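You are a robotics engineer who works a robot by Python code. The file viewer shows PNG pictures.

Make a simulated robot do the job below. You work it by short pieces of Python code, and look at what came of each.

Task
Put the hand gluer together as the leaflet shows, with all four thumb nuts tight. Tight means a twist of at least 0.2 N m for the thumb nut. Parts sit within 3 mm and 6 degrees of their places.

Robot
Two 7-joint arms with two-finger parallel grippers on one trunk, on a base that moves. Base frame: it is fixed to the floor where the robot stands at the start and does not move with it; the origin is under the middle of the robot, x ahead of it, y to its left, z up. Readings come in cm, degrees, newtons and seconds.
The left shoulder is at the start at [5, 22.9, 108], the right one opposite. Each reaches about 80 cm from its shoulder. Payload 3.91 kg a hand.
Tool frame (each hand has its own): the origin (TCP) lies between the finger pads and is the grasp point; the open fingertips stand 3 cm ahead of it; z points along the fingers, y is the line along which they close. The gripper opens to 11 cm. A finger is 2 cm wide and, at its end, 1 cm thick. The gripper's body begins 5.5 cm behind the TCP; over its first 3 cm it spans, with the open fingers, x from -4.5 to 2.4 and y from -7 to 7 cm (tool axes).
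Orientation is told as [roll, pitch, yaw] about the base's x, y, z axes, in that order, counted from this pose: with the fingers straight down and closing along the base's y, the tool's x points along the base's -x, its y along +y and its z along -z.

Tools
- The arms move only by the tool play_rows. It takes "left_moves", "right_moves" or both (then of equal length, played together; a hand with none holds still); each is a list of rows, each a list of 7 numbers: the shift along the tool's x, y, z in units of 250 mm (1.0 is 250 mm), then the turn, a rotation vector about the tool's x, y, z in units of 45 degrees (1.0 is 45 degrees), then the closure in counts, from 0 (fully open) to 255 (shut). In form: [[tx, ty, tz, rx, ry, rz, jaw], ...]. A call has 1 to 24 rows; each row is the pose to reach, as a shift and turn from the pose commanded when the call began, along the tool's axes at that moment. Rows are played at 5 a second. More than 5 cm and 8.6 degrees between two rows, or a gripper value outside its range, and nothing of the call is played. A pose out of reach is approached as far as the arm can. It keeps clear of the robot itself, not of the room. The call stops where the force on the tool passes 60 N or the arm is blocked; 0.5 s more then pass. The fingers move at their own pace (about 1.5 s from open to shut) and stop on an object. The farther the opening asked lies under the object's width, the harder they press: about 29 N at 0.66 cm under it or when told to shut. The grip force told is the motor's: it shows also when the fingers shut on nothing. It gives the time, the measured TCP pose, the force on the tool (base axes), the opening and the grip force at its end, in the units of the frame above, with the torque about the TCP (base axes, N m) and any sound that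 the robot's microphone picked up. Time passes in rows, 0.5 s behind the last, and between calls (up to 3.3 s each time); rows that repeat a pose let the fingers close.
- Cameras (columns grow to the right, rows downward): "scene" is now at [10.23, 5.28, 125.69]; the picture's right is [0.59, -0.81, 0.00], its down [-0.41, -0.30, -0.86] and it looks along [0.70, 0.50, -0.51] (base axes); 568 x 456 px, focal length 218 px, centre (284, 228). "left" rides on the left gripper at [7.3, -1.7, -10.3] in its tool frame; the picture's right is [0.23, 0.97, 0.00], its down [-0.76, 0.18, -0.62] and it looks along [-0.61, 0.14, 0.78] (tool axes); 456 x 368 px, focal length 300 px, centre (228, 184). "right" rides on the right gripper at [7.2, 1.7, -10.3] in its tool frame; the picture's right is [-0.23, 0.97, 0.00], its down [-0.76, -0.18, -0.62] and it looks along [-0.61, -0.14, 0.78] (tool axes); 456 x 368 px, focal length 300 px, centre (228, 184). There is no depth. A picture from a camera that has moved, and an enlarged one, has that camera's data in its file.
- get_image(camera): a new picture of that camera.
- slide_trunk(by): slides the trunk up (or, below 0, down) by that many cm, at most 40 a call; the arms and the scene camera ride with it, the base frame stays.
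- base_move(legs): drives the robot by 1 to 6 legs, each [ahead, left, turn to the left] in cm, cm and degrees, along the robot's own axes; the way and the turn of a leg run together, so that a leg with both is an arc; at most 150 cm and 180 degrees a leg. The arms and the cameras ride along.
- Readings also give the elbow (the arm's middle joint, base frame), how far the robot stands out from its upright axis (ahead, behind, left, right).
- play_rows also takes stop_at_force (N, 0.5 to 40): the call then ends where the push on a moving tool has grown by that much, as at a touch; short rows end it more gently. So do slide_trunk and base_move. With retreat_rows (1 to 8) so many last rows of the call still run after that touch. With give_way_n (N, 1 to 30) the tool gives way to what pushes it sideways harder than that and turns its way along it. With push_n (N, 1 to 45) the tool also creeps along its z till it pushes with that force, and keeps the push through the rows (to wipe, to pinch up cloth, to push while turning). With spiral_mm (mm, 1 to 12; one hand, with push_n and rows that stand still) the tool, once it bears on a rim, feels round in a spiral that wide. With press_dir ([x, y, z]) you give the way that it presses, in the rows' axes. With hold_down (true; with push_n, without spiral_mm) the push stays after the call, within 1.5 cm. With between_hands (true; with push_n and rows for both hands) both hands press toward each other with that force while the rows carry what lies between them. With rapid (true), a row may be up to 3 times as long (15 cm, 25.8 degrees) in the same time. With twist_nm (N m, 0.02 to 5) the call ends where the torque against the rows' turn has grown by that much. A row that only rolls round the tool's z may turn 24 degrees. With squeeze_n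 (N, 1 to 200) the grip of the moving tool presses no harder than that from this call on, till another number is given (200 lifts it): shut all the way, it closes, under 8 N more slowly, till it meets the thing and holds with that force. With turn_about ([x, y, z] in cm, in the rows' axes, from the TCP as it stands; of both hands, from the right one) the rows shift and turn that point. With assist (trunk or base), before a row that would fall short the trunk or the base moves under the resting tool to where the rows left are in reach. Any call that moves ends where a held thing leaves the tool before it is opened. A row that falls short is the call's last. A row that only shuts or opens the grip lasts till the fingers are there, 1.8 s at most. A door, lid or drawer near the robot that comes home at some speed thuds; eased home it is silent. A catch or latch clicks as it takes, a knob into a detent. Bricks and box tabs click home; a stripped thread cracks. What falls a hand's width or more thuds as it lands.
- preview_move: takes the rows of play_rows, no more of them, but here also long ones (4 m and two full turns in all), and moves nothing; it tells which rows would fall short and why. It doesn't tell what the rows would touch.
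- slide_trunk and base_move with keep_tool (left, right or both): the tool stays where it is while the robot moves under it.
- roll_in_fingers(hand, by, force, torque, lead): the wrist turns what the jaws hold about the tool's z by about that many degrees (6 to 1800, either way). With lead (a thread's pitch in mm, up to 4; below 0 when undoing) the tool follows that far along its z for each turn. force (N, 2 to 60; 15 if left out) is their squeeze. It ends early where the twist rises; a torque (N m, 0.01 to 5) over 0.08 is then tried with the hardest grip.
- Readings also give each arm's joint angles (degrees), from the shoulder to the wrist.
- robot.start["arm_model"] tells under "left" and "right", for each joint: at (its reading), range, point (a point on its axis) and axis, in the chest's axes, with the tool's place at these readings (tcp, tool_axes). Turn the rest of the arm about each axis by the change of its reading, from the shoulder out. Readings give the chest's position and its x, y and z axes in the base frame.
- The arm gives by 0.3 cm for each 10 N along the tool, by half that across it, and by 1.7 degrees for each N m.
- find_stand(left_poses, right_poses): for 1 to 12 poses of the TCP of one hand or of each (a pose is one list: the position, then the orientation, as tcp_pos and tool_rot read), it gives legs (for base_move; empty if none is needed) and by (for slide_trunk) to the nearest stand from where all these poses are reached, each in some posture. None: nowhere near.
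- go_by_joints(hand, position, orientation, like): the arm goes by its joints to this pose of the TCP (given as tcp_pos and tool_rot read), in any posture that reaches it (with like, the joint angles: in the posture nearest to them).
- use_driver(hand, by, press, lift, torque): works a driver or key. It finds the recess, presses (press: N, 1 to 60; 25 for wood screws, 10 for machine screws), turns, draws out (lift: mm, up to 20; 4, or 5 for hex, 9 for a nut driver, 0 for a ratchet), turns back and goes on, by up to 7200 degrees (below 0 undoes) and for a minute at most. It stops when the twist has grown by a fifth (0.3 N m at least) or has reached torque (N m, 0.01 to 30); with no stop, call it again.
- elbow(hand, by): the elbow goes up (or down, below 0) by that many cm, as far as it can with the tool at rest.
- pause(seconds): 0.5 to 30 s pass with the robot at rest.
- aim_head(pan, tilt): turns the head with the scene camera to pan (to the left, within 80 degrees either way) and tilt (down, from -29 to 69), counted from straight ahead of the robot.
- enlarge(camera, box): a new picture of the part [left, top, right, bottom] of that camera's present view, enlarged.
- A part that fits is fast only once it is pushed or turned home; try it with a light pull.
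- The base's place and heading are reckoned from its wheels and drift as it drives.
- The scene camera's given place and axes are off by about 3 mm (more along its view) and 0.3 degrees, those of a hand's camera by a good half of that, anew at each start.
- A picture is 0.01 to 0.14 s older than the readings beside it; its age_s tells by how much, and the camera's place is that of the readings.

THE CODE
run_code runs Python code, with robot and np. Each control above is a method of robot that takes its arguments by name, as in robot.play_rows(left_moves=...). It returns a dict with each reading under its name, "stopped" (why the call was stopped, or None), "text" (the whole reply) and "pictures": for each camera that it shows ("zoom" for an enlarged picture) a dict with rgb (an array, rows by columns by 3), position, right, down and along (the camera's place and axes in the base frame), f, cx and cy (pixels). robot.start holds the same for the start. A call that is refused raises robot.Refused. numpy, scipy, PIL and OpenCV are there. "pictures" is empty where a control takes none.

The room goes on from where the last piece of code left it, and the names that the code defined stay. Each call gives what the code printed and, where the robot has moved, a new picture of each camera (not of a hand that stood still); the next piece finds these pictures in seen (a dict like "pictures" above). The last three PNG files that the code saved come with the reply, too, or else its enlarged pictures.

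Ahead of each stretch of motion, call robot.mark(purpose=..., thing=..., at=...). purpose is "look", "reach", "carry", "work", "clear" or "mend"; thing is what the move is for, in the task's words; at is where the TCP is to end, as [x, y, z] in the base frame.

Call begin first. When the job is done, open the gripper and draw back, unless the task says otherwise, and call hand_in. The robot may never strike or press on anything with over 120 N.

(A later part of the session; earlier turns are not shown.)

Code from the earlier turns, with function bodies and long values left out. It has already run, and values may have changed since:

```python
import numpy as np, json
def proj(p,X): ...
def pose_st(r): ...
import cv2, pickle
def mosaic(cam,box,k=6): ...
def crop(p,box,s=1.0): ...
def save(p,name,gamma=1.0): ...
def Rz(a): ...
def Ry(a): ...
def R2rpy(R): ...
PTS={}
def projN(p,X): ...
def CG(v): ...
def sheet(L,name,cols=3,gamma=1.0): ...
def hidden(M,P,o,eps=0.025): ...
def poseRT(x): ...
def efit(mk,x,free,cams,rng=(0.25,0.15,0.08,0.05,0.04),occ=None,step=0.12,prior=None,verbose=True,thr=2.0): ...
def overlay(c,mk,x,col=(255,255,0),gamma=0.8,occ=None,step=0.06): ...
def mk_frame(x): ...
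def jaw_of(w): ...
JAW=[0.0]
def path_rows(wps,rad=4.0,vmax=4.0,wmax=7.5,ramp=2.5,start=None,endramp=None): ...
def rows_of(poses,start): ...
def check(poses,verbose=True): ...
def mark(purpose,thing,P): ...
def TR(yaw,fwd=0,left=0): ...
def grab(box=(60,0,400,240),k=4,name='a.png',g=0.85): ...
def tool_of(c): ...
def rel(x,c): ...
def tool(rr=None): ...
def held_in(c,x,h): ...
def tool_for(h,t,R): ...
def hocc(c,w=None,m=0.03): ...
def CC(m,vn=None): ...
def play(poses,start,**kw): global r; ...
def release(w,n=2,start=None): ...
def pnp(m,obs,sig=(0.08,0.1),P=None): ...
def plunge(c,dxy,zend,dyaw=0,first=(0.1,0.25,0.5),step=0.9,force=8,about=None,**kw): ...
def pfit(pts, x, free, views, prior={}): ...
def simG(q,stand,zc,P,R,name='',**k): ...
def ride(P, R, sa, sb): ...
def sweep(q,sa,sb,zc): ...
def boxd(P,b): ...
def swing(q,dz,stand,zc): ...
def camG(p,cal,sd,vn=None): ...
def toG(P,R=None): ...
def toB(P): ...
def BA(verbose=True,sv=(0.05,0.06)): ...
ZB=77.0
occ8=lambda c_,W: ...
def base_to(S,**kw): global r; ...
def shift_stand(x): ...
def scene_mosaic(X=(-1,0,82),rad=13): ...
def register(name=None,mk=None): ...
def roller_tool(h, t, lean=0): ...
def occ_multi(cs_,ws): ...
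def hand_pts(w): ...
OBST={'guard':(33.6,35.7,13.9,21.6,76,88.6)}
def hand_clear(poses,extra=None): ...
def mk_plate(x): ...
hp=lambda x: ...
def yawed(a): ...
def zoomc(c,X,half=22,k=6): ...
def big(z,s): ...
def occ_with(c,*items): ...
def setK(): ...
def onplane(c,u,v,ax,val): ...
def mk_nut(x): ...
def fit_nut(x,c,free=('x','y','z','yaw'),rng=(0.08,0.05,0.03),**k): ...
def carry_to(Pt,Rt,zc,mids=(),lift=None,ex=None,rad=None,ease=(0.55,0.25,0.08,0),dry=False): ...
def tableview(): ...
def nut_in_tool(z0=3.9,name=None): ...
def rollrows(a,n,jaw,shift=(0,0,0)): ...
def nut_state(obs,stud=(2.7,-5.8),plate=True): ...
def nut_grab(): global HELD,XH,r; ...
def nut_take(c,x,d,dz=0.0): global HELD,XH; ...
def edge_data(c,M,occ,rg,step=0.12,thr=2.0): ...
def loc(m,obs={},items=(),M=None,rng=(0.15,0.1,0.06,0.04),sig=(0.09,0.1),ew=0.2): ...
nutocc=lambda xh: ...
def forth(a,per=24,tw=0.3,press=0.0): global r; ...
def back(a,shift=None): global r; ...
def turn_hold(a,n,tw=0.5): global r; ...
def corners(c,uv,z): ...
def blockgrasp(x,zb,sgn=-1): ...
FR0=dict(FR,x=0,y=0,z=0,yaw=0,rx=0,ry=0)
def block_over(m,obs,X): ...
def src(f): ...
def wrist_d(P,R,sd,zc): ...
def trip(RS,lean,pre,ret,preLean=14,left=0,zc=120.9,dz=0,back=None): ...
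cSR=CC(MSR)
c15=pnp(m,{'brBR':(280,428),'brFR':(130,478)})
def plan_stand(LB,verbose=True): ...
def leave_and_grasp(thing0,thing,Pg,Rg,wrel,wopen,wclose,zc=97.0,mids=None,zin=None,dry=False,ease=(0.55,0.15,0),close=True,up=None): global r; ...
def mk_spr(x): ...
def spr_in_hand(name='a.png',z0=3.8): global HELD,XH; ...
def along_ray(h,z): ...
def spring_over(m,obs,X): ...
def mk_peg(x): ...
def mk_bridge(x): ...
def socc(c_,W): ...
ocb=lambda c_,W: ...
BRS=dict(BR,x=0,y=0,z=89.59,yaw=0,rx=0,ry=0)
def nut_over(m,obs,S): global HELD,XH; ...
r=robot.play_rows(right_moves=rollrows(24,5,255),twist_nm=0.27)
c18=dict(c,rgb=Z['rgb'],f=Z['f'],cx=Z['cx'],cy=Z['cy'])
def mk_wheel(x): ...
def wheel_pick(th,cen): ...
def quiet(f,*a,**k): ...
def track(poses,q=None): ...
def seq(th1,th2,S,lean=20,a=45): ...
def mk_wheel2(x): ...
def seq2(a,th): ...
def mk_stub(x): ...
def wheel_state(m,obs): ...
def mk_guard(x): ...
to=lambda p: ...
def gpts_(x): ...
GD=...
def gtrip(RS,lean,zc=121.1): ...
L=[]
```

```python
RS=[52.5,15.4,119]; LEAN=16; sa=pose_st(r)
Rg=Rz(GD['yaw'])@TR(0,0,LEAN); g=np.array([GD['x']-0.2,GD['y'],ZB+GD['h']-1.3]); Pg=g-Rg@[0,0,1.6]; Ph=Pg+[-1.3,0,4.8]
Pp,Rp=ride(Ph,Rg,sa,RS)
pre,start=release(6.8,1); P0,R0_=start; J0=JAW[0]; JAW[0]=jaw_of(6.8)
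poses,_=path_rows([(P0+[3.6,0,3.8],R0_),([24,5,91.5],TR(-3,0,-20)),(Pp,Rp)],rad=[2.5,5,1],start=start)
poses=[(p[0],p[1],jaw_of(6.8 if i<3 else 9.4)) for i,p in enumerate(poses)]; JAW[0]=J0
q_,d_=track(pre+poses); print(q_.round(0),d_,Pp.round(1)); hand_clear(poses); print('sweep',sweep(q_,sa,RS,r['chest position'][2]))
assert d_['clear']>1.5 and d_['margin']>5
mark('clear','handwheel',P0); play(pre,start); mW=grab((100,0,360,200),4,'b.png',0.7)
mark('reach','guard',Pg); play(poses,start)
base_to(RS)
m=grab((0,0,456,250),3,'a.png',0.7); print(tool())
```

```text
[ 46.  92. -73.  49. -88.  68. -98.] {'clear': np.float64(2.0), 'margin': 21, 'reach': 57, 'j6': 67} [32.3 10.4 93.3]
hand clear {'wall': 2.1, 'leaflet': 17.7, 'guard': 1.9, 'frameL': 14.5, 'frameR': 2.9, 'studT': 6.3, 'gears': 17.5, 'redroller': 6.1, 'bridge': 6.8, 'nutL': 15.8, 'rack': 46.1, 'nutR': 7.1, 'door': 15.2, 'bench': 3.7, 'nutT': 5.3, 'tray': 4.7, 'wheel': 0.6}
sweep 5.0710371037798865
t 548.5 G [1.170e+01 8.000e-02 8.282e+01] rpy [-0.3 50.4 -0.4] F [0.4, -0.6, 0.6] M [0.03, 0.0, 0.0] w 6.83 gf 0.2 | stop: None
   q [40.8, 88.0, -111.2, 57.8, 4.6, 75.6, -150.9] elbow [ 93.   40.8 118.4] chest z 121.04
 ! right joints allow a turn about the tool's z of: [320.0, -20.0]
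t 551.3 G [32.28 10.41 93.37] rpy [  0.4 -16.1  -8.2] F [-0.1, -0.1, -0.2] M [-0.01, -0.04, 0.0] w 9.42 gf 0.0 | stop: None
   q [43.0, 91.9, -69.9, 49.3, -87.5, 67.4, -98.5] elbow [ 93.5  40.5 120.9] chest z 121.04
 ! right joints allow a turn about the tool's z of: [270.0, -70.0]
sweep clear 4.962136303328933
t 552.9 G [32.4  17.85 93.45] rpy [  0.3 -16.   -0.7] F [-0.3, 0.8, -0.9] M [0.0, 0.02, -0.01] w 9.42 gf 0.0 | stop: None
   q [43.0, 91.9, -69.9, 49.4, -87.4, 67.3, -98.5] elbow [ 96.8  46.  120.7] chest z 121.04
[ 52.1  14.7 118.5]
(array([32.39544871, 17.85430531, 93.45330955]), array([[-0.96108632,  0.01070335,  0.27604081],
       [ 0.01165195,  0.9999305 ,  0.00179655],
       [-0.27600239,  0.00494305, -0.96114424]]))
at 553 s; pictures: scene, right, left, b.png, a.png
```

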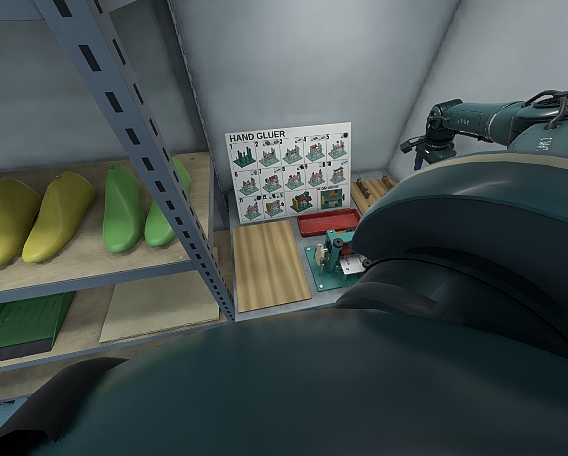

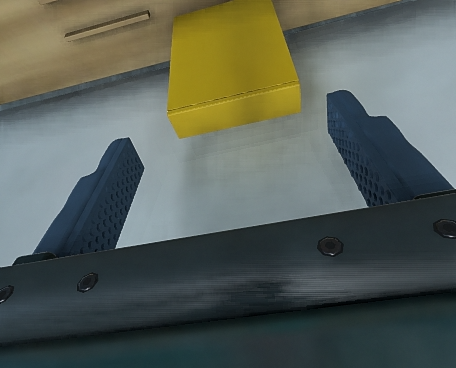

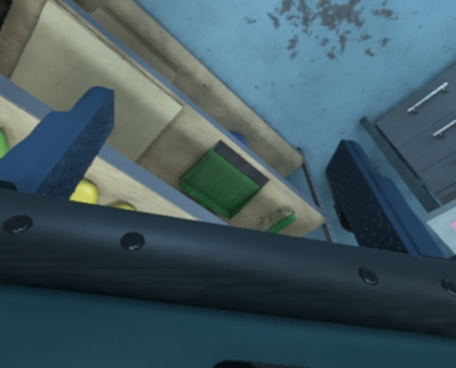

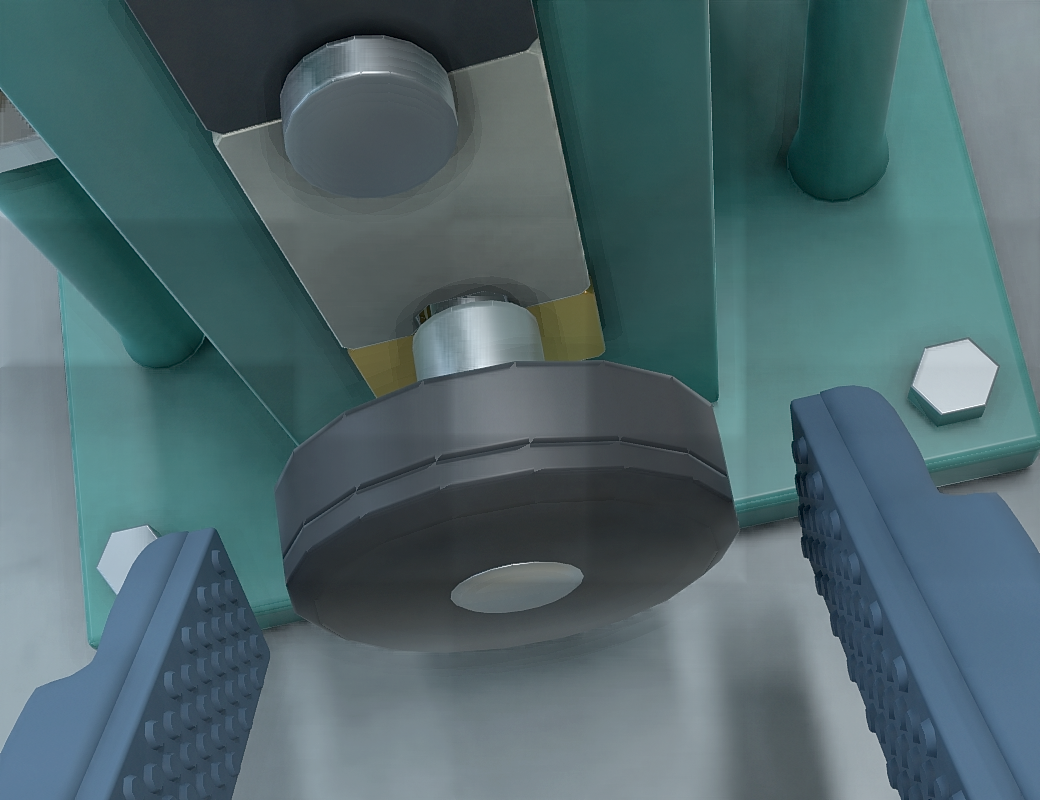

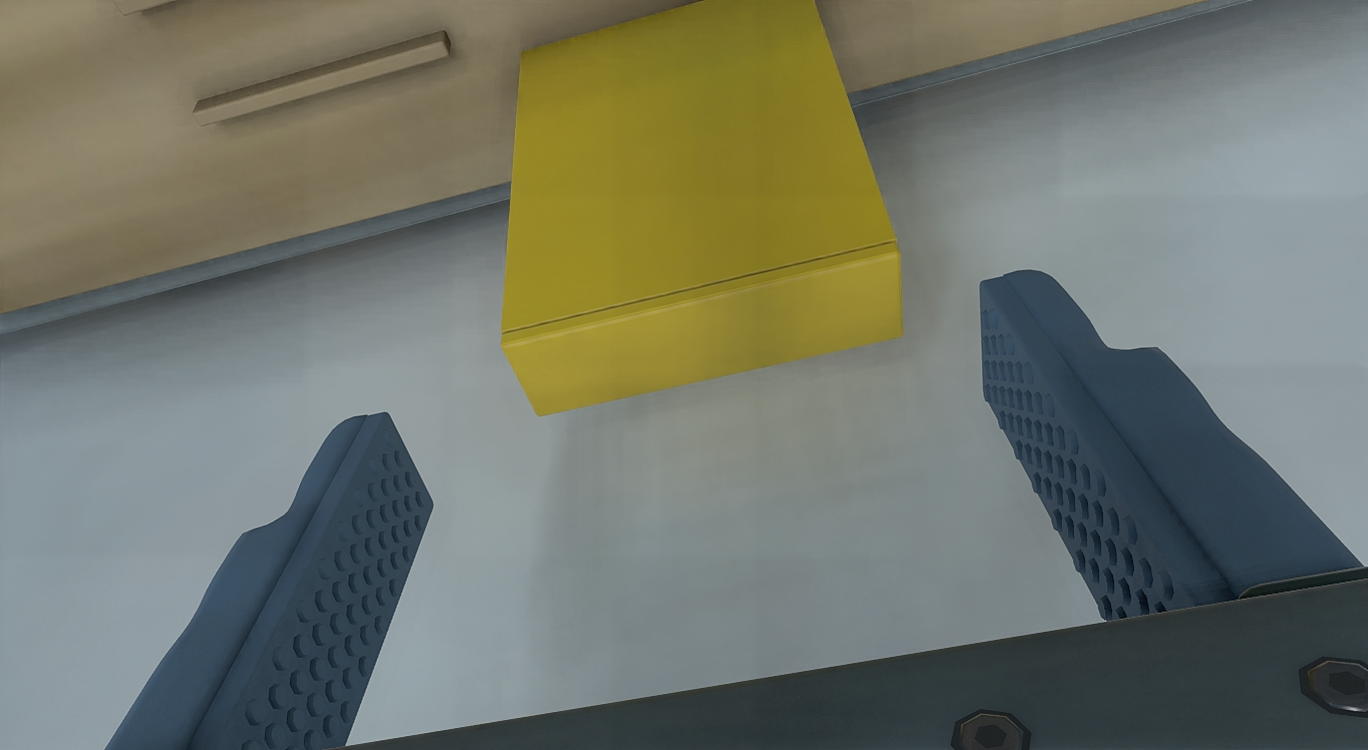

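```python
ms=mosaic('scene',[298,222,372,298],8); cs=CC(ms)
def robot_mask(c_):
    a=np.asarray(c_['rgb']).astype(float); return a
shoulder=lambda c_,W: (W[:,0]>-3.5)&(W[:,1]>-7)|(W[:,0]>2)
occs=lambda c_,W: shoulder(c_,W)|hidden(dict(occ=[(-6.9,6.9,-3.1,3.1,89.5,90.4),(-9.2,-8.3,-2,2,79.5,87.5),(-6.8,-4.8,-1.6,1.6,79.9,87.7),(-4,4,-7.2,7.2,83,83.3)]),W,c_['position'],0)
x=efit(mk_frame,FR0,['x','y','yaw'],[cs],rng=(0.6,0.4,0.25,0.15,0.08,0.06),step=0.15,occ=occs)
shift_stand(x); save(overlay(CC(ms),mk_frame,FR0,step=0.3,occ=occs),'b.png')
c=CC(m)
xg=pfit(gpts_,GD,['x','y','z','yaw'],[(c,{'LF1':(502,347),'RF1':(540,416),'RB1':(902,335),'LB1':(899,252),'LF0':(522,52)})])
xg=efit(mk_guard,xg,['x','y','z','yaw'],[c],rng=(0.1,0.06,0.04),occ=hocc(c))
xg2=efit(mk_guard,xg,['x','y','yaw','w','l','h'],[c],rng=(0.06,0.04),occ=hocc(c))
save(overlay(c,mk_guard,xg,step=0.15),'a.png'); print(tool_of(c)[0])
```

```text
{'x': 0.028, 'y': -0.113, 'yaw': -0.088} n 720 med 0.55
{'x': 34.165, 'y': 18.391, 'z': 76.97, 'yaw': -0.148} [-0.1 -1.7 -0.7  0.6  0.7  0.6 -0.  -0.6  0.2  1.6]
{'x': 34.085, 'y': 18.399, 'z': 77.077, 'yaw': -0.301} n 354 med 0.32
{'x': 34.072, 'y': 18.399, 'yaw': -0.33, 'w': 1.934, 'l': 7.368, 'h': 11.243} n 358 med 0.14
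[32.33963462 18.01737564 93.45330955]
at 553 s; pictures: b.png, a.png
```

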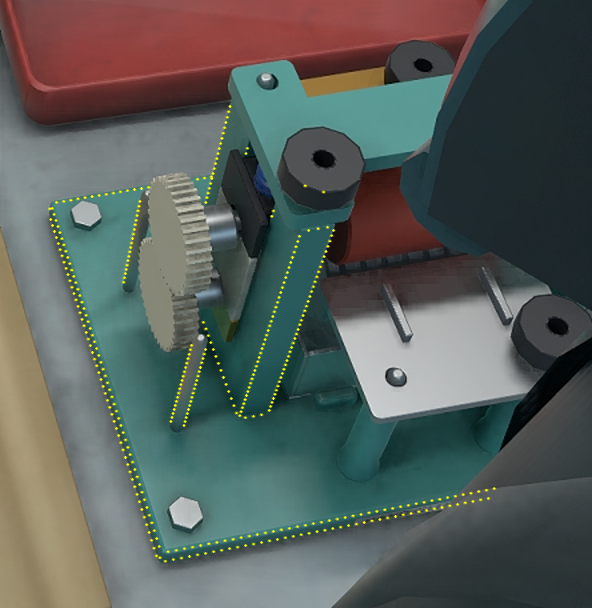

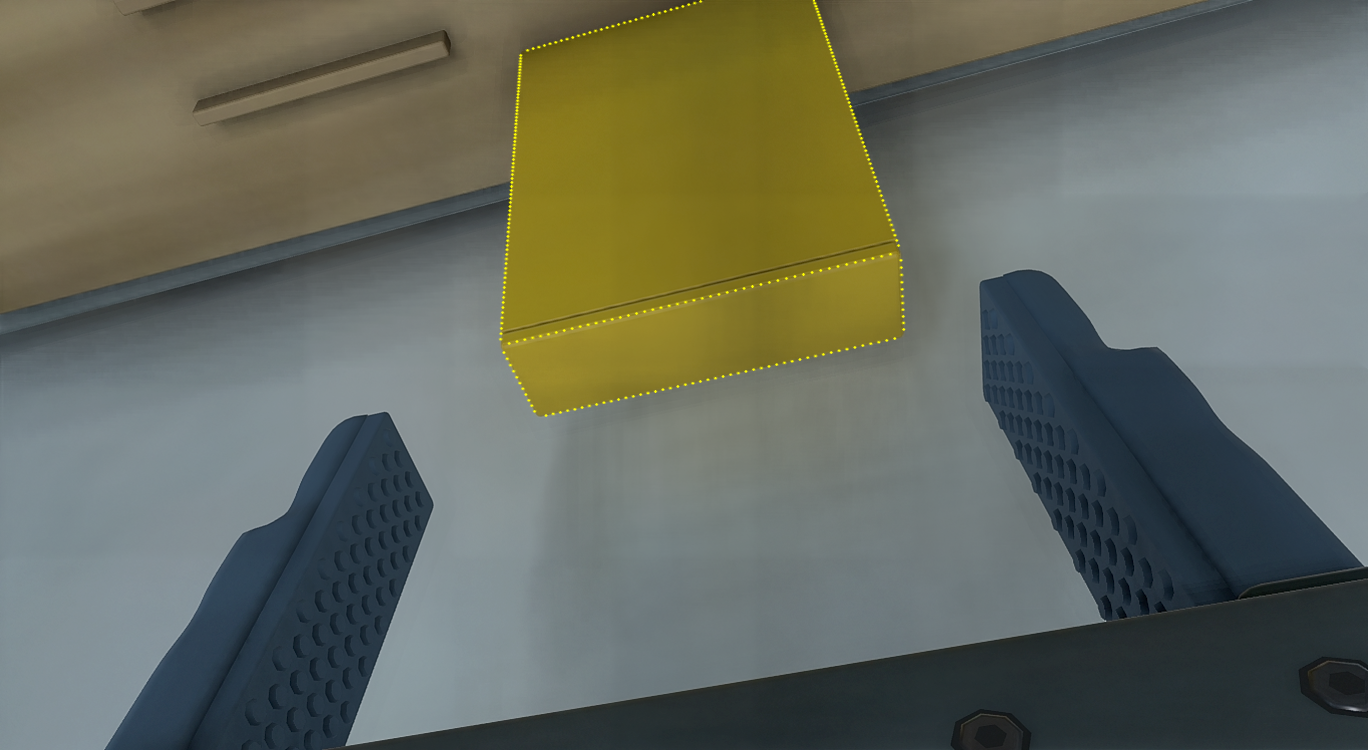

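```python
GD=dict(xg2); P,R=tool_of(c)
Rg=Rz(GD['yaw'])@TR(0,0,LEAN); g=np.array([GD['x']-0.2,GD['y'],GD['z']+GD['h']-1.3]); Pg=g-Rg@[0,0,1.6]; D=Pg-P; print(D)
poses=[(P+D*[f,min(1,2.5*f),f],Rg,jaw_of(w)) for f,w in ((0.1,9.4),(0.33,9.4),(0.62,9.4),(0.86,9.4),(0.97,8.3),(1,8.3))]+[(Pg,Rg,jaw_of(6.4))]
c_=check(poses); hand_clear(poses); assert c_ and c_[0]>1
play(poses,(P,R))
m=grab((0,0,456,250),3,None); c=CC(m)
XH=efit(mk_guard,GD,['x','y','z','yaw'],[c],rng=(0.3,0.2,0.1,0.06),occ=hocc(c))
XH=efit(mk_guard,XH,['x','y','z','yaw','rx','ry'],[c],rng=(0.06,0.04,0.03),occ=hocc(c)); HELD=rel(XH,c); print(HELD[0].round(3),HELD[1].round(3))
save(overlay(c,mk_guard,XH,step=0.15,occ=hocc(c)),'a.png')
```

```text
[ 1.09110878  0.38402879 -4.8952973 ]
plan: rows 7 clear 3.7 margin 36 reach 59.0 q [  40.   84.  -72.   38.  -84.   63. -104.] elbow [ 95.  48. 118.]
hand clear {'wall': 1.9, 'leaflet': 99, 'guard': 0.0, 'frameL': 30.5, 'frameR': 21.9, 'studT': 32.6, 'gears': 34.4, 'redroller': 25.8, 'bridge': 21.9, 'nutL': 32.2, 'rack': 55.9, 'nutR': 24.6, 'door': 32.6, 'bench': 8.4, 'nutT': 31.1, 'tray': 18.1, 'wheel': 23.0}
t 554.8 G [33.33 18.53 88.54] rpy [  0.2 -15.9  -0.6] F [0.4, 0.4, -0.8] M [0.0, -0.01, 0.02] w 7.37 gf 27.4 | stop: None
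   q [39.8, 83.8, -71.4, 37.0, -83.4, 62.5, -104.3] elbow [ 95.   48.2 117.6] chest z 121.04
 ! right joints allow a turn about the tool's z of: [270.0, -60.0]
{'x': 33.992, 'y': 18.53, 'z': 77.049, 'yaw': -0.453} n 393 med 0.20
{'x': 33.993, 'y': 18.531, 'z': 77.054, 'yaw': -0.434, 'rx': 0.009, 'ry': -0.044} n 395 med 0.19
[ 2.519 -0.027 11.227] [[-0.962  0.003 -0.274]
 [ 0.003  1.     0.003]
 [ 0.274  0.002 -0.962]]
at 555 s; pictures: scene, right, a.png
```

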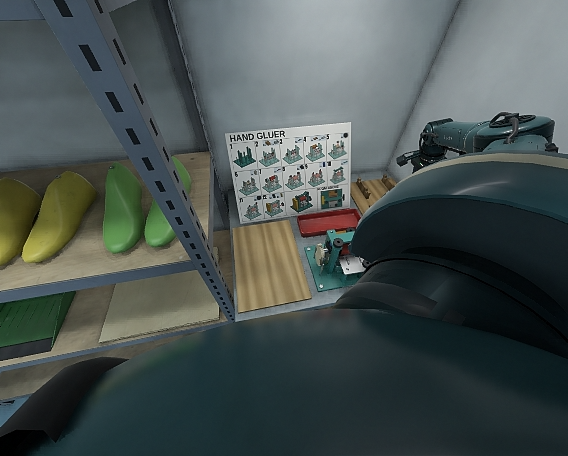

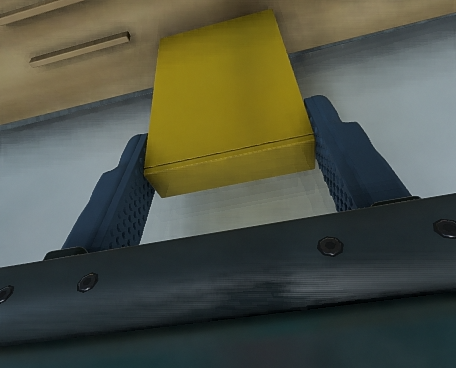

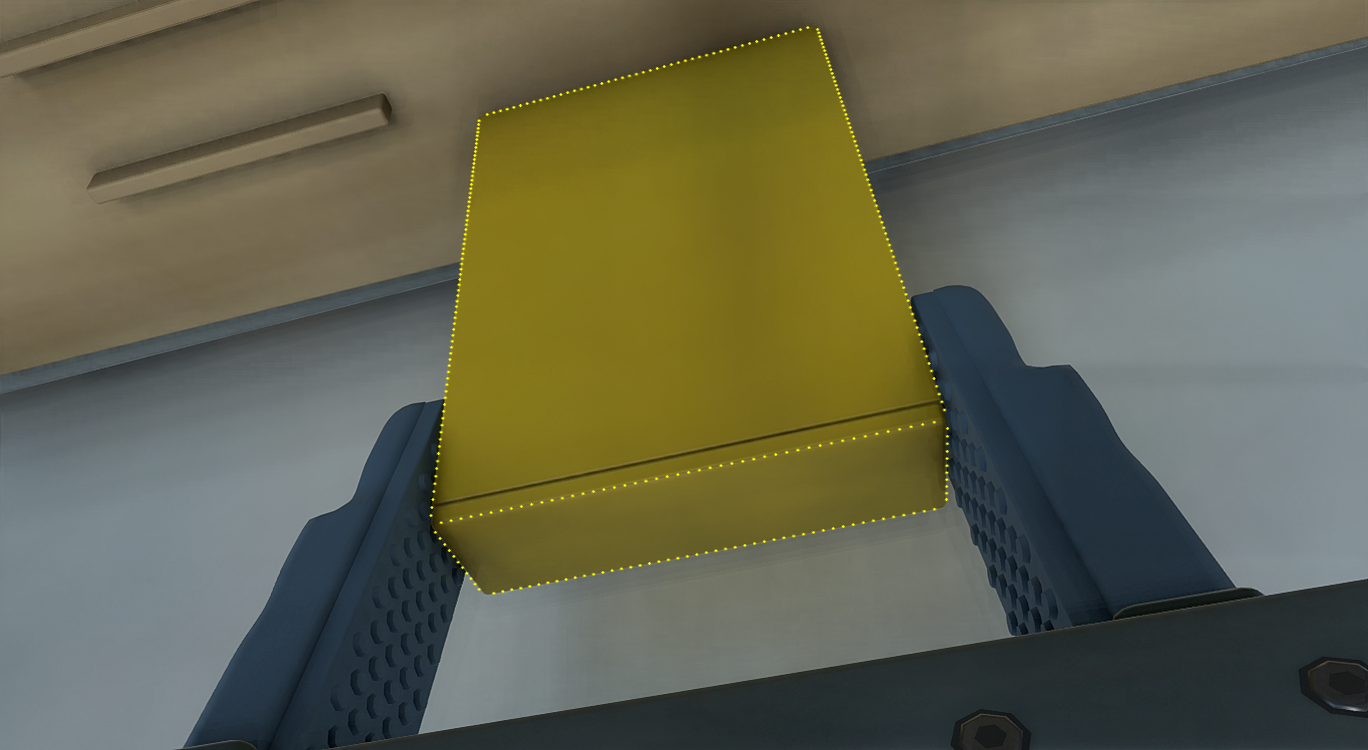

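```python
OBST.pop('guard')
Pt,Rt=tool_for(HELD,[-9.05,0,88.3],np.eye(3)); off=Pt-np.array([-9.05,0,88.3])
exg=[HELD[0]+HELD[1]@[a,b,z] for a in (-1,1) for b in np.linspace(-3.7,3.7,6) for z in np.linspace(0,11.2,12)]
P0,R0_=tool_of(c)
poses,start=path_rows([(P0+[-0.8,0,4],R0_),(off+[20,14,87.5],Rt),(off+[-3,11.5,89.3],Rt),(off+[-11.3,9,89.3],Rt),(off+[-9.6,0.3,89.3],Rt)],rad=[2.5,8,5,4,1],start=(P0,R0_),endramp=3)
poses+=[(Pt+d,Rt,JAW[0]) for d in ([-0.25,0,0.65],[-0.08,0,0.25],[0,0,0])]
q_,d_=track(poses); print(q_.round(0),d_); hand_clear(poses[1:],exg); print(np.array([p[0]+p[1]@HELD[0] for p in poses]).round(1))
print(robot.preview_move(right_moves=rows_of(poses[:24],start))['text'])
```

```text
[  46.   80.  -50.  136. -100.  108.   -6.] {'clear': np.float64(2.6), 'margin': 1, 'reach': 59, 'j6': 64}
hand clear {'wall': 2.8, 'leaflet': 10.0, 'frameL': 1.7, 'frameR': 5.4, 'studT': 11.3, 'gears': 0.6, 'redroller': 4.7, 'bridge': 1.2, 'nutL': 1.0, 'rack': 12.2, 'nutR': 9.5, 'door': 29.8, 'bench': 3.2, 'nutT': 10.0, 'tray': 8.5, 'wheel': 7.5}
[[ 33.8  18.5  77.9]
 [ 33.2  18.5  80.2]
 [ 30.1  17.5  82.6]
 [ 26.6  16.3  84.3]
 [ 23.   15.2  85.8]
 [ 19.2  14.3  87. ]
 [ 15.3  13.6  87.8]
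 [ 11.3  13.1  88.2]
 [  7.2  12.6  88.5]
 [  3.2  12.2  88.8]
 [ -0.8  11.7  89.1]
 [ -4.8  10.9  89.3]
 [ -8.7   9.6  89.3]
 [-10.7   6.3  89.3]
 [-10.1   3.   89.3]
 [ -9.7   1.   89.3]
 [ -9.6   0.3  89.3]
 [ -9.3   0.   89. ]
 [ -9.1   0.   88.6]
 [ -9.    0.   88.3]]
every row is in reach
at 555 s; pictures: scene
```

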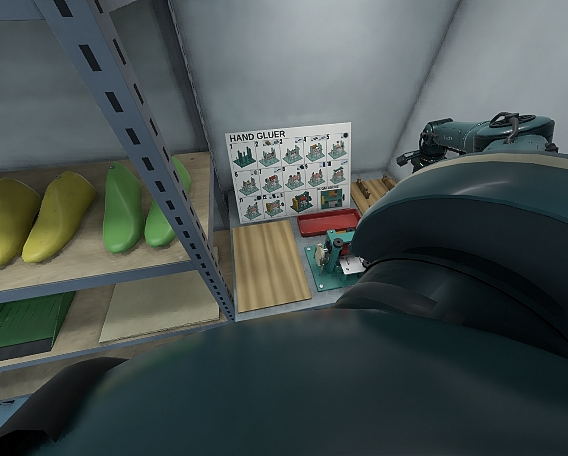

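```python
R11=Ry(4)@Rt
poses,start=path_rows([(P0+[-0.8,0,4],R0_),(off+[20,14,87.5],Rt),(off+[-3,11.5,89.4],R11),(off+[-11.0,9,89.4],R11),(off+[-9.7,0.3,89.3],Rt)],rad=[2.5,8,5,4,1],start=(P0,R0_),endramp=3)
poses+=[(Pt+d,Rt,JAW[0]) for d in ([-0.25,0,0.65],[-0.08,0,0.25],[0,0,0])]
q_,d_=track(poses); print(q_.round(0),d_); h_=hand_clear(poses[1:],exg); assert d_['clear']>2 and d_['margin']>=2 and h_['bridge']>0.9
mark('carry','guard',Pt-[0,0,11.2]); play(poses,start)
m=grab((0,0,456,250),3,'a.png',0.7)
ms=mosaic('scene',[298,205,368,295],10); save(ms,'b.png',0.8)
```

```text
[ 47.  80. -52. 136. -99. 108.  -6.] {'clear': np.float64(2.6), 'margin': 4, 'reach': 59, 'j6': 64}
hand clear {'wall': 2.8, 'leaflet': 10.0, 'frameL': 1.7, 'frameR': 5.5, 'studT': 11.3, 'gears': 0.6, 'redroller': 4.7, 'bridge': 1.2, 'nutL': 1.0, 'rack': 12.8, 'nutR': 9.5, 'door': 29.8, 'bench': 3.2, 'nutT': 10.0, 'tray': 8.5, 'wheel': 7.6}
t 559.1 G [-9.55 -0.23 99.71] rpy [ -0.  -15.7   0.1] F [-0.2, -0.5, -0.6] M [0.0, 0.0, 0.0] w 7.37 gf 27.4 | stop: None
   q [49.1, 81.2, -53.3, 136.5, -98.6, 107.2, -6.8] elbow [ 94.   49.7 117.5] chest z 120.87
 ! right joints allow a turn about the tool's z of: [180.0, -160.0]
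at 559 s; pictures: scene, right, a.png, b.png
```

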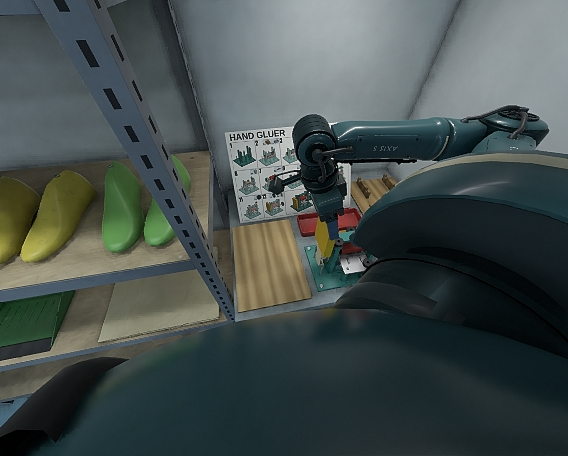

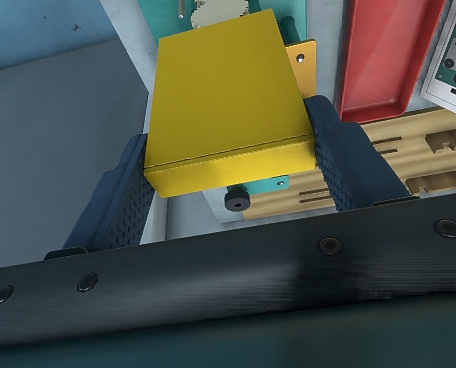

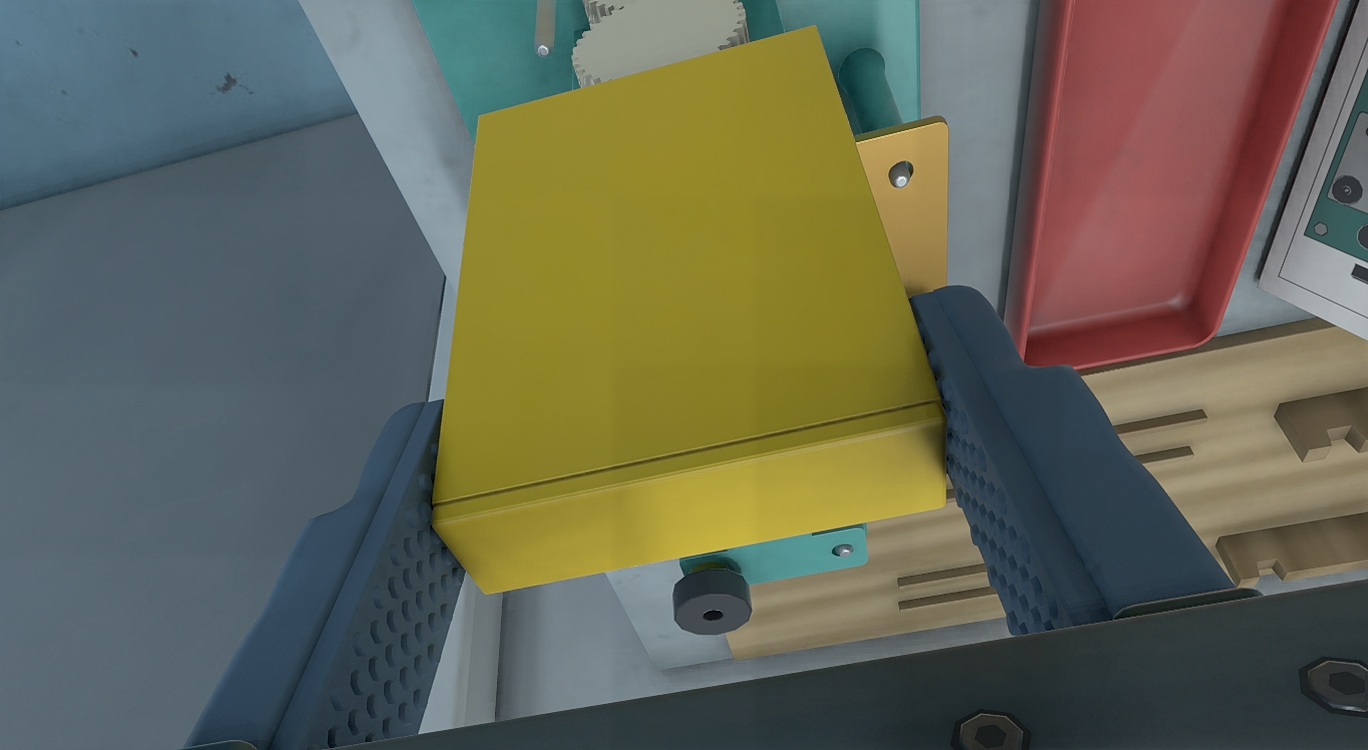

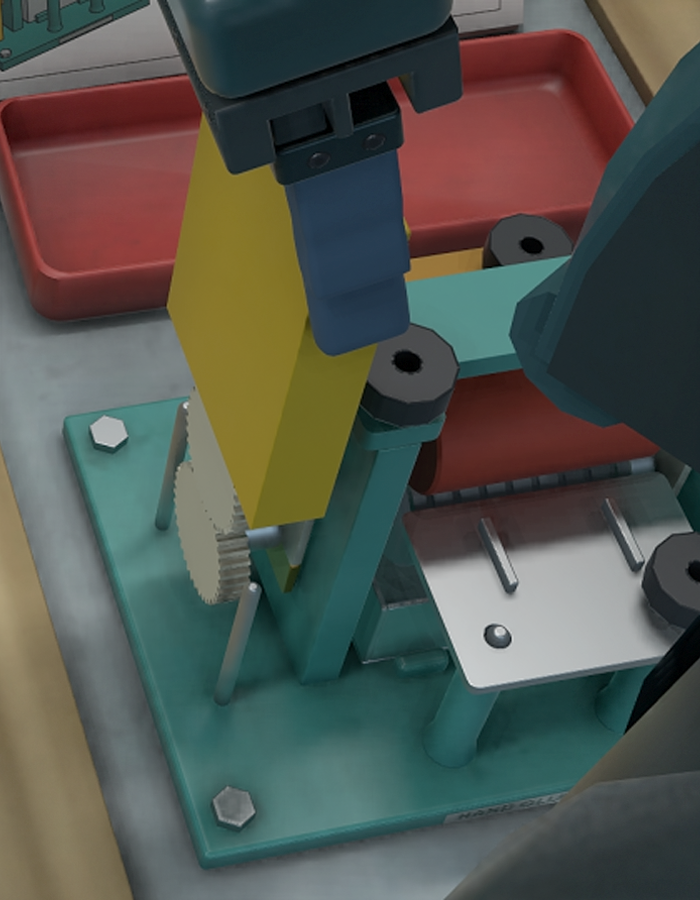

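```python
for f in [loc, held_in, plunge, mk_guard, pnp, release, play, efit, pfit, gpts_, mosaic, CC]:
    try:
        src(f)
    except Exception as e:
        print('ERR', f, e)
print(GD)
print(XH, HELD)
print(tool())
```

```text
{'w': np.float64(1.9340240542014957), 'l': np.float64(7.367569336062518), 'h': np.float64(11.242704226953226), 'x': np.float64(34.07175585599802), 'y': np.float64(18.398864639871086), 'z': np.float64(77.07728930844438), 'yaw': np.float64(-0.329962781231955), 'rx': 0, 'ry': 0}
{'w': np.float64(1.9340240542014957), 'l': np.float64(7.367569336062518), 'h': np.float64(11.242704226953226), 'x': np.float64(33.992726196290086), 'y': np.float64(18.53081008575166), 'z': np.float64(77.05384914242812), 'yaw': np.float64(-0.43413642219750936), 'rx': np.float64(0.0091665838111531), 'ry': np.float64(-0.04405562730539686)} (array([ 2.51854217, -0.02704281, 11.22661354]), array([[-0.96179016,  0.00337385, -0.2737669 ],
       [ 0.0026028 ,  0.99999156,  0.00317963],
       [ 0.27377531,  0.00234558, -0.96179082]]))
(array([-9.54678012, -0.22818167, 99.7128357 ]), array([[-9.62536160e-01, -7.84916011e-04,  2.71152216e-01],
       [-9.19087474e-04,  9.99999510e-01, -3.67835094e-04],
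       [-2.71151794e-01, -6.03267184e-04, -9.62536410e-01]]))
at 559 s; pictures: none, as the robot has not moved
```

```python
for f in [loc, held_in, plunge, mk_guard, pnp, release, play, efit, pfit, gpts_, mosaic, CC]:
    try:
        s=src(f)
        print(s if s else ('NONE', f))
    except Exception as e:
        print('ERR', f, e)
import inspect
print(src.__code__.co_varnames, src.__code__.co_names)
```

```text
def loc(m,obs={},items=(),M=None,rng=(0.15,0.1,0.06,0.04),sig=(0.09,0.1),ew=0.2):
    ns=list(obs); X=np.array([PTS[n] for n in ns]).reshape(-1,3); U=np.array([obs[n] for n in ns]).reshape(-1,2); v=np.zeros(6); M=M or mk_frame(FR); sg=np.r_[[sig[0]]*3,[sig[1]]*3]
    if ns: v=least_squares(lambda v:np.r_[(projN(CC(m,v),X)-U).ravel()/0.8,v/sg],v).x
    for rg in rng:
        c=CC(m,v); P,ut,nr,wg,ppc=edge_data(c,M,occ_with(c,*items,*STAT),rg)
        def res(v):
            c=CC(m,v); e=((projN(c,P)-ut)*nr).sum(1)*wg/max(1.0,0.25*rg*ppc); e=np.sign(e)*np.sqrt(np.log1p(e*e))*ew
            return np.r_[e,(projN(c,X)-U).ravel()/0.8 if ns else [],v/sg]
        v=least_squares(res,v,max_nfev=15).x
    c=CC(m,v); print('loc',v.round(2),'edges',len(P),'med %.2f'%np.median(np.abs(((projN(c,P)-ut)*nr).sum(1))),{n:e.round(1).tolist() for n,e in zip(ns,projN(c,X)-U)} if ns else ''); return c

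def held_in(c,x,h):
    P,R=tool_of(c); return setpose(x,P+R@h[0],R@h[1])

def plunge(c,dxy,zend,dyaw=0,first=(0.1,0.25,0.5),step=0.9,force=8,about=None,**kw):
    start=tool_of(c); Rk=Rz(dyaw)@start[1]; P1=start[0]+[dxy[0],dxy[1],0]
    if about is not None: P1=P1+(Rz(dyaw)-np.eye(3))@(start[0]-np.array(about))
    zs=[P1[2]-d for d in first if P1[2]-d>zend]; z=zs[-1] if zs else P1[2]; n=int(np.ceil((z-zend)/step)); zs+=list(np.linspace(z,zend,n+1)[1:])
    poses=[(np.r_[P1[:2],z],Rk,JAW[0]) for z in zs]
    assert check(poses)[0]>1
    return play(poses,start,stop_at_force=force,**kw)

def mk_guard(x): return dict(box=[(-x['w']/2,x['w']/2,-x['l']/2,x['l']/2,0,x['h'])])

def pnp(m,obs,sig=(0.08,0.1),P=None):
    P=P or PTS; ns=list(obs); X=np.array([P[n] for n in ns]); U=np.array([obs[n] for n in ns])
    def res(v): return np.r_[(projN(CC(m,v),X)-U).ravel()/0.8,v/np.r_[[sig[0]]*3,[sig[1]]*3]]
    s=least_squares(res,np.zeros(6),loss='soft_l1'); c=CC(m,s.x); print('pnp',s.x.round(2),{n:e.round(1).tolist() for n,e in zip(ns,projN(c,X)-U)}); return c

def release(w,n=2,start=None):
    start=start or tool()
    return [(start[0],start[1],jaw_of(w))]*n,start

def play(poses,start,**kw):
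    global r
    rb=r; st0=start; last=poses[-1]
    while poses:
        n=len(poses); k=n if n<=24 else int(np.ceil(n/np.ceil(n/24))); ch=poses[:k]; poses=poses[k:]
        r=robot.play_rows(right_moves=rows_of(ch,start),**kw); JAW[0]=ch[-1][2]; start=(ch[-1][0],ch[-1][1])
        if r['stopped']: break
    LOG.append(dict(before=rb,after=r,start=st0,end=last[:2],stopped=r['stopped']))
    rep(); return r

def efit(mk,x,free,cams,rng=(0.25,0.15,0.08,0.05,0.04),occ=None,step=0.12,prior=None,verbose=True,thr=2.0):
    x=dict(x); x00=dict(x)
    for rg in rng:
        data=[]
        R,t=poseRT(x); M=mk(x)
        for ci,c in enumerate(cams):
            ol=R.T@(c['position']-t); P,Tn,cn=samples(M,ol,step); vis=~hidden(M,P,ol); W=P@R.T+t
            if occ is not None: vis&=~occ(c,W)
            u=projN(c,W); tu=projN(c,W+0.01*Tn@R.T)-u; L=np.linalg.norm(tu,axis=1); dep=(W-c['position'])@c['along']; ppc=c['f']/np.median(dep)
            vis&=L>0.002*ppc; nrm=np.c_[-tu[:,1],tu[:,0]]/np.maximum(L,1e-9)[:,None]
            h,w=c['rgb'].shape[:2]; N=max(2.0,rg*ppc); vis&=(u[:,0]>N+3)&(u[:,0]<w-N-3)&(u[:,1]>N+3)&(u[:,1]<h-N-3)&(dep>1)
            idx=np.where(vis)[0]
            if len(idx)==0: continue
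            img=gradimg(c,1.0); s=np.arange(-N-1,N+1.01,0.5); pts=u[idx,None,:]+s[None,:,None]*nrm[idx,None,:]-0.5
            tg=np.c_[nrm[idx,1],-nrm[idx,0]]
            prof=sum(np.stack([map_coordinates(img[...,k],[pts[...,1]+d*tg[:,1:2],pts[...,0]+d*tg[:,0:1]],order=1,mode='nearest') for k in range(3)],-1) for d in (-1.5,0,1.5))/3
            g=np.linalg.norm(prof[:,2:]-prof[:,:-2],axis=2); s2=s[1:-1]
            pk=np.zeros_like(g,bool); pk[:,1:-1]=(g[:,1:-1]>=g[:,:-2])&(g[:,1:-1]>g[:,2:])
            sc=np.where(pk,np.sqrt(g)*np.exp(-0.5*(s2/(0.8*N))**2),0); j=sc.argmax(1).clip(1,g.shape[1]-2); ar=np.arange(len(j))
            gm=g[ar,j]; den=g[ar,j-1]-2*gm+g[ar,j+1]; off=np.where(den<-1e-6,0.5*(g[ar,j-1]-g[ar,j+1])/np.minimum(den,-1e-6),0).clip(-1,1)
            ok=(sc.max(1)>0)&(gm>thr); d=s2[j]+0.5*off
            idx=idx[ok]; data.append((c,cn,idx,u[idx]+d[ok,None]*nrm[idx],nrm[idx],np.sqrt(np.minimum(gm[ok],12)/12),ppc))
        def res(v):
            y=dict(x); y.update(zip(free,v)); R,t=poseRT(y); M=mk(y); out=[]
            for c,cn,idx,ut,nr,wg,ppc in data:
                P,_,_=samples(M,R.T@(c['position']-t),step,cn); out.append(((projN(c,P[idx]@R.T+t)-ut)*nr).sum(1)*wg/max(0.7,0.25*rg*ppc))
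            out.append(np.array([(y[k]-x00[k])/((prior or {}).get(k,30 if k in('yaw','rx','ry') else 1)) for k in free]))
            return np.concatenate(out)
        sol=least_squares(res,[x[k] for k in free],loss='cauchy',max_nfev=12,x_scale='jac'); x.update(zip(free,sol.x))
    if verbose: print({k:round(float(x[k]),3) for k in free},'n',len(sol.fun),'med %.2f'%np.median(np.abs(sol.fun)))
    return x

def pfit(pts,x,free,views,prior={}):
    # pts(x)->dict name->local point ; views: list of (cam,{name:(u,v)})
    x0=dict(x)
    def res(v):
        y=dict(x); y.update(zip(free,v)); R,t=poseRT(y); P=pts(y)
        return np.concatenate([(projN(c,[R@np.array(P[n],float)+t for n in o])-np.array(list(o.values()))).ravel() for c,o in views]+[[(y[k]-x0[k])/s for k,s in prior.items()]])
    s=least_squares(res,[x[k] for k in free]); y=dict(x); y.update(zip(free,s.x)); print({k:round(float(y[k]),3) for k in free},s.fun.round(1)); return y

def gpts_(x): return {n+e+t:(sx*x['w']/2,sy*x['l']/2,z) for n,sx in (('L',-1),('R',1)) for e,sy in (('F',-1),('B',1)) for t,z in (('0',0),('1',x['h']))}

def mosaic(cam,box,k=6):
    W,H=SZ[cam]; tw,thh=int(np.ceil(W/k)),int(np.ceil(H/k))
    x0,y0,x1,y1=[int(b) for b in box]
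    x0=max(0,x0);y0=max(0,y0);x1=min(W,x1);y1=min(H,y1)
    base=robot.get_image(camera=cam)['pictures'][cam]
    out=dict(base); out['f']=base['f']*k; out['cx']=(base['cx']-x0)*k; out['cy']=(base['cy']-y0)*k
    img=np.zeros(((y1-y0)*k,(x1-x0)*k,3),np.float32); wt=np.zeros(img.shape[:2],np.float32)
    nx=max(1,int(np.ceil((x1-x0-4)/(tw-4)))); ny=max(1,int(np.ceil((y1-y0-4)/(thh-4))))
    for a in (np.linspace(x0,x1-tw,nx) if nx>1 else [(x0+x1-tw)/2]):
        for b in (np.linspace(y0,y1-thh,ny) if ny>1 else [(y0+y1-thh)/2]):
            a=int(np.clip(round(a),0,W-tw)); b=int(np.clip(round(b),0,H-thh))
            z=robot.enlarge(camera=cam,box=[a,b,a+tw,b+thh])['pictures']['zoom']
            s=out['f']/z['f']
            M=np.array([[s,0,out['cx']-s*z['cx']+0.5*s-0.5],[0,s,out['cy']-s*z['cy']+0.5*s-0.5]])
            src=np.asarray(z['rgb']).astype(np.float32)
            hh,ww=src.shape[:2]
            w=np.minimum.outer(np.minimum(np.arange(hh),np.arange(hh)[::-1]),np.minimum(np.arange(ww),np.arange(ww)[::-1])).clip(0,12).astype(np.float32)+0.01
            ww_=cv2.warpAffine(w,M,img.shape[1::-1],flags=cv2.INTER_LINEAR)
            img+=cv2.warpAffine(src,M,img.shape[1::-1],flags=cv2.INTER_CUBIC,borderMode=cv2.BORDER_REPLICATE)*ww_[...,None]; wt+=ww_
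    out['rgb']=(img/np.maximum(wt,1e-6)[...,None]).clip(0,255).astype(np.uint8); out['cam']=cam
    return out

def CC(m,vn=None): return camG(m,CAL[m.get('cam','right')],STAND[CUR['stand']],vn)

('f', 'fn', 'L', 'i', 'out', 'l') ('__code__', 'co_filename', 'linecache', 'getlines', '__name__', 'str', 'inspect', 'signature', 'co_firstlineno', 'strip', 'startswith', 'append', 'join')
at 559 s; pictures: none, as the robot has not moved
```

```python
obs={'gF':(543,50),'cL':(901,181),'fBR':(845,551)}
c=pnp(m,obs)
xh=held_in(c,XH,HELD); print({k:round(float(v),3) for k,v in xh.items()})
c=loc(m,obs,items=[(mk_guard(xh),xh),(mk_bridge(BRS),BRS)])
xh=held_in(c,XH,HELD); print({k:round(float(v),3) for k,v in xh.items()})
R_,t_=poseRT(xh); P_=gpts_(xh)
for n in ('LF0','LB0','RF0','RB0'): print(n, projN(c,[R_@np.array(P_[n])+t_]).round(0))
cs=pnp(ms,{'gF':(253,587),'gB':(185,406),'boltFL':(233,806),'boltBL':(108,432),'tL':(499,632)})
for n in ('LF0','LB0','RF0','RB0'): print(n, projN(cs,[R_@np.array(P_[n])+t_]).round(0))
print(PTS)
for f in [overlay, save, zoomc, grab, big, crop, sheet]: print(src(f))
```

```text
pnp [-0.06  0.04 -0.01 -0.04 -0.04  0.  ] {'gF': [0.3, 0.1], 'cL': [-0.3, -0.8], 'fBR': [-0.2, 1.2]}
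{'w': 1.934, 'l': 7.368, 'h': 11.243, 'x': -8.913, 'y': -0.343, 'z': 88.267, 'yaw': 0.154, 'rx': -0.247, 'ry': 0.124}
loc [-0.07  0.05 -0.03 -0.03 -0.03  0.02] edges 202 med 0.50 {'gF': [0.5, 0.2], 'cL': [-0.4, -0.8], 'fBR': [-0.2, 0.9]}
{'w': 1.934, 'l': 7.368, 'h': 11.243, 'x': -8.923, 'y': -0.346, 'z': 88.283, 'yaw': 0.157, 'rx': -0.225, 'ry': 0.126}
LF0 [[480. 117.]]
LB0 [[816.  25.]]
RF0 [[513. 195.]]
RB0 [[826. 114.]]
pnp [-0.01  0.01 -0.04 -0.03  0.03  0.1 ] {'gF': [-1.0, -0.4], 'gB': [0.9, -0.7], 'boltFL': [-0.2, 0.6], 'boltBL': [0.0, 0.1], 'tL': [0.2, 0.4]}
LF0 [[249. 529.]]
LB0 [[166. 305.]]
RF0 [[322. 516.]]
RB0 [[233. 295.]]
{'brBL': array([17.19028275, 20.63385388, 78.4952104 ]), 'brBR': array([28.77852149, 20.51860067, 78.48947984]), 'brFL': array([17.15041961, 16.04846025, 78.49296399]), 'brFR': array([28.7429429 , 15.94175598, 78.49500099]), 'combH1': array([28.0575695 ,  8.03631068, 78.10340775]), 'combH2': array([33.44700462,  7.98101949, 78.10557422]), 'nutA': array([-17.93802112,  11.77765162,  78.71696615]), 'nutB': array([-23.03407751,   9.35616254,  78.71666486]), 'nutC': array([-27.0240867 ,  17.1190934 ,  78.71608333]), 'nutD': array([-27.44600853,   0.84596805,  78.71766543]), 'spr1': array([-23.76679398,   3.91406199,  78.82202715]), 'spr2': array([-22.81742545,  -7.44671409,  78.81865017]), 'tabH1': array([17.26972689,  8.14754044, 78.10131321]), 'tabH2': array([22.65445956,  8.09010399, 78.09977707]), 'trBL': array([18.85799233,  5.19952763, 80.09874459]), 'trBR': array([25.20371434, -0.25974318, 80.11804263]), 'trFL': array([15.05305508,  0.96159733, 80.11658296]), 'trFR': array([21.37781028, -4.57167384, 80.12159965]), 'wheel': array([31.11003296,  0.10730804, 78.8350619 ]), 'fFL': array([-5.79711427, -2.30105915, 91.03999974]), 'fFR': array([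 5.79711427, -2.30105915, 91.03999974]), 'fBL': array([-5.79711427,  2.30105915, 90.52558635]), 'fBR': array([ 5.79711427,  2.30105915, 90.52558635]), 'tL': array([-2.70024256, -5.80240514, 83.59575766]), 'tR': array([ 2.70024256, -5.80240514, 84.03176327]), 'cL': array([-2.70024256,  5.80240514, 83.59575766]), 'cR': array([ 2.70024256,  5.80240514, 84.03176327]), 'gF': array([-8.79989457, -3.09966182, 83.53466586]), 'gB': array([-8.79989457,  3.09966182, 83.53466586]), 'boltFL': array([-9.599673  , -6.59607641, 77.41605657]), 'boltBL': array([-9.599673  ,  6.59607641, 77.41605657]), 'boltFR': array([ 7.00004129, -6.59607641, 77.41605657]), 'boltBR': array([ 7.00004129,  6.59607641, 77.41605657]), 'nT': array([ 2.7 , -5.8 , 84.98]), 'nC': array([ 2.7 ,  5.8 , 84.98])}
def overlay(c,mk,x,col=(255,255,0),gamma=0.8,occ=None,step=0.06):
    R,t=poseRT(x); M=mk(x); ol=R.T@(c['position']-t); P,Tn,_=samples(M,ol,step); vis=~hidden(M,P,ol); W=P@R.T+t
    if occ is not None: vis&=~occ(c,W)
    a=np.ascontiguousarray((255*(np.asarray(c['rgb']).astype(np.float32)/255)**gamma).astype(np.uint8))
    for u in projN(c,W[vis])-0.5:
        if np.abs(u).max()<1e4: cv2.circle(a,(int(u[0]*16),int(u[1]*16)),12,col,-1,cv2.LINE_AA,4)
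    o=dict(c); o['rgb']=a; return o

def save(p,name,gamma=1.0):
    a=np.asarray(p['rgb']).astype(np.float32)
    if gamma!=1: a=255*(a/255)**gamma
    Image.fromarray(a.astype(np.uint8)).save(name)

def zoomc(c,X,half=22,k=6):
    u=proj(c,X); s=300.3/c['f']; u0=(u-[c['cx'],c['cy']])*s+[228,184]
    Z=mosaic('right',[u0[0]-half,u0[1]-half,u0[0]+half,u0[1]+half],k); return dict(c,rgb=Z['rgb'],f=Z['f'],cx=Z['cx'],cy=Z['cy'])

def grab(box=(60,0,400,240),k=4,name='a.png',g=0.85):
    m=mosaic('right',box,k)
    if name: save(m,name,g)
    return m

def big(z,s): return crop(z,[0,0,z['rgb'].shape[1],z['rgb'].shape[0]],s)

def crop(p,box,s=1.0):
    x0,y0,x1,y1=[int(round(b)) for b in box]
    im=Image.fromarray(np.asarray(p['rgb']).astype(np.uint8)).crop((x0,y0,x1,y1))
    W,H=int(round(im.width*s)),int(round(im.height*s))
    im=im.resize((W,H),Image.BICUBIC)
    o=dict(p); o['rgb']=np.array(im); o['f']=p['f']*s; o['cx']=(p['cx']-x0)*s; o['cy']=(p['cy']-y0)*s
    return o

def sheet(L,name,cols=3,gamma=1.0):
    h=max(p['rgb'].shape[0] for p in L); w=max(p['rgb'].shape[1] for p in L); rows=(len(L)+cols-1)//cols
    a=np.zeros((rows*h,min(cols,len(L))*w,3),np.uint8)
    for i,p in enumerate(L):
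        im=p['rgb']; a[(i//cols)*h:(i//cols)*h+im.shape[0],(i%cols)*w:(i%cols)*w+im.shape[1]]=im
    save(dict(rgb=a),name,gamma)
at 559 s; pictures: none, as the robot has not moved
```

```python
save(overlay(c,mk_guard,xh,(255,0,0),step=0.2),'a.png')
save(overlay(cs,mk_guard,xh,(255,0,0),step=0.3),'b.png')
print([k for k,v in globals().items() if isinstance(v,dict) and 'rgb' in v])
import glob; print(sorted(glob.glob('*.png')))
```

```text
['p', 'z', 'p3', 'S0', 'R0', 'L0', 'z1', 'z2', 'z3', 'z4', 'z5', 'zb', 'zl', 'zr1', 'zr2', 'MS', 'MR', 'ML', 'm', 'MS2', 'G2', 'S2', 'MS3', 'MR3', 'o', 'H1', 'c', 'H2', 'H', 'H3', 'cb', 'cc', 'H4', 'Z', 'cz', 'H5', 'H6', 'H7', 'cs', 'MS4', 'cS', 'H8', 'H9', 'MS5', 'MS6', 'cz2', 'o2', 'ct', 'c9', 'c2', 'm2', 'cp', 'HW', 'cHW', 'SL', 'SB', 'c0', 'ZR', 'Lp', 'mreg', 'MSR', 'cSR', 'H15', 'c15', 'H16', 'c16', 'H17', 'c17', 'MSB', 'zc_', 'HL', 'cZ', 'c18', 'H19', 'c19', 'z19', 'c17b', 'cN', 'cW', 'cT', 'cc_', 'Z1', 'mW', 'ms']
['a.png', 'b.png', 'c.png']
at 559 s; pictures: a.png, b.png
```

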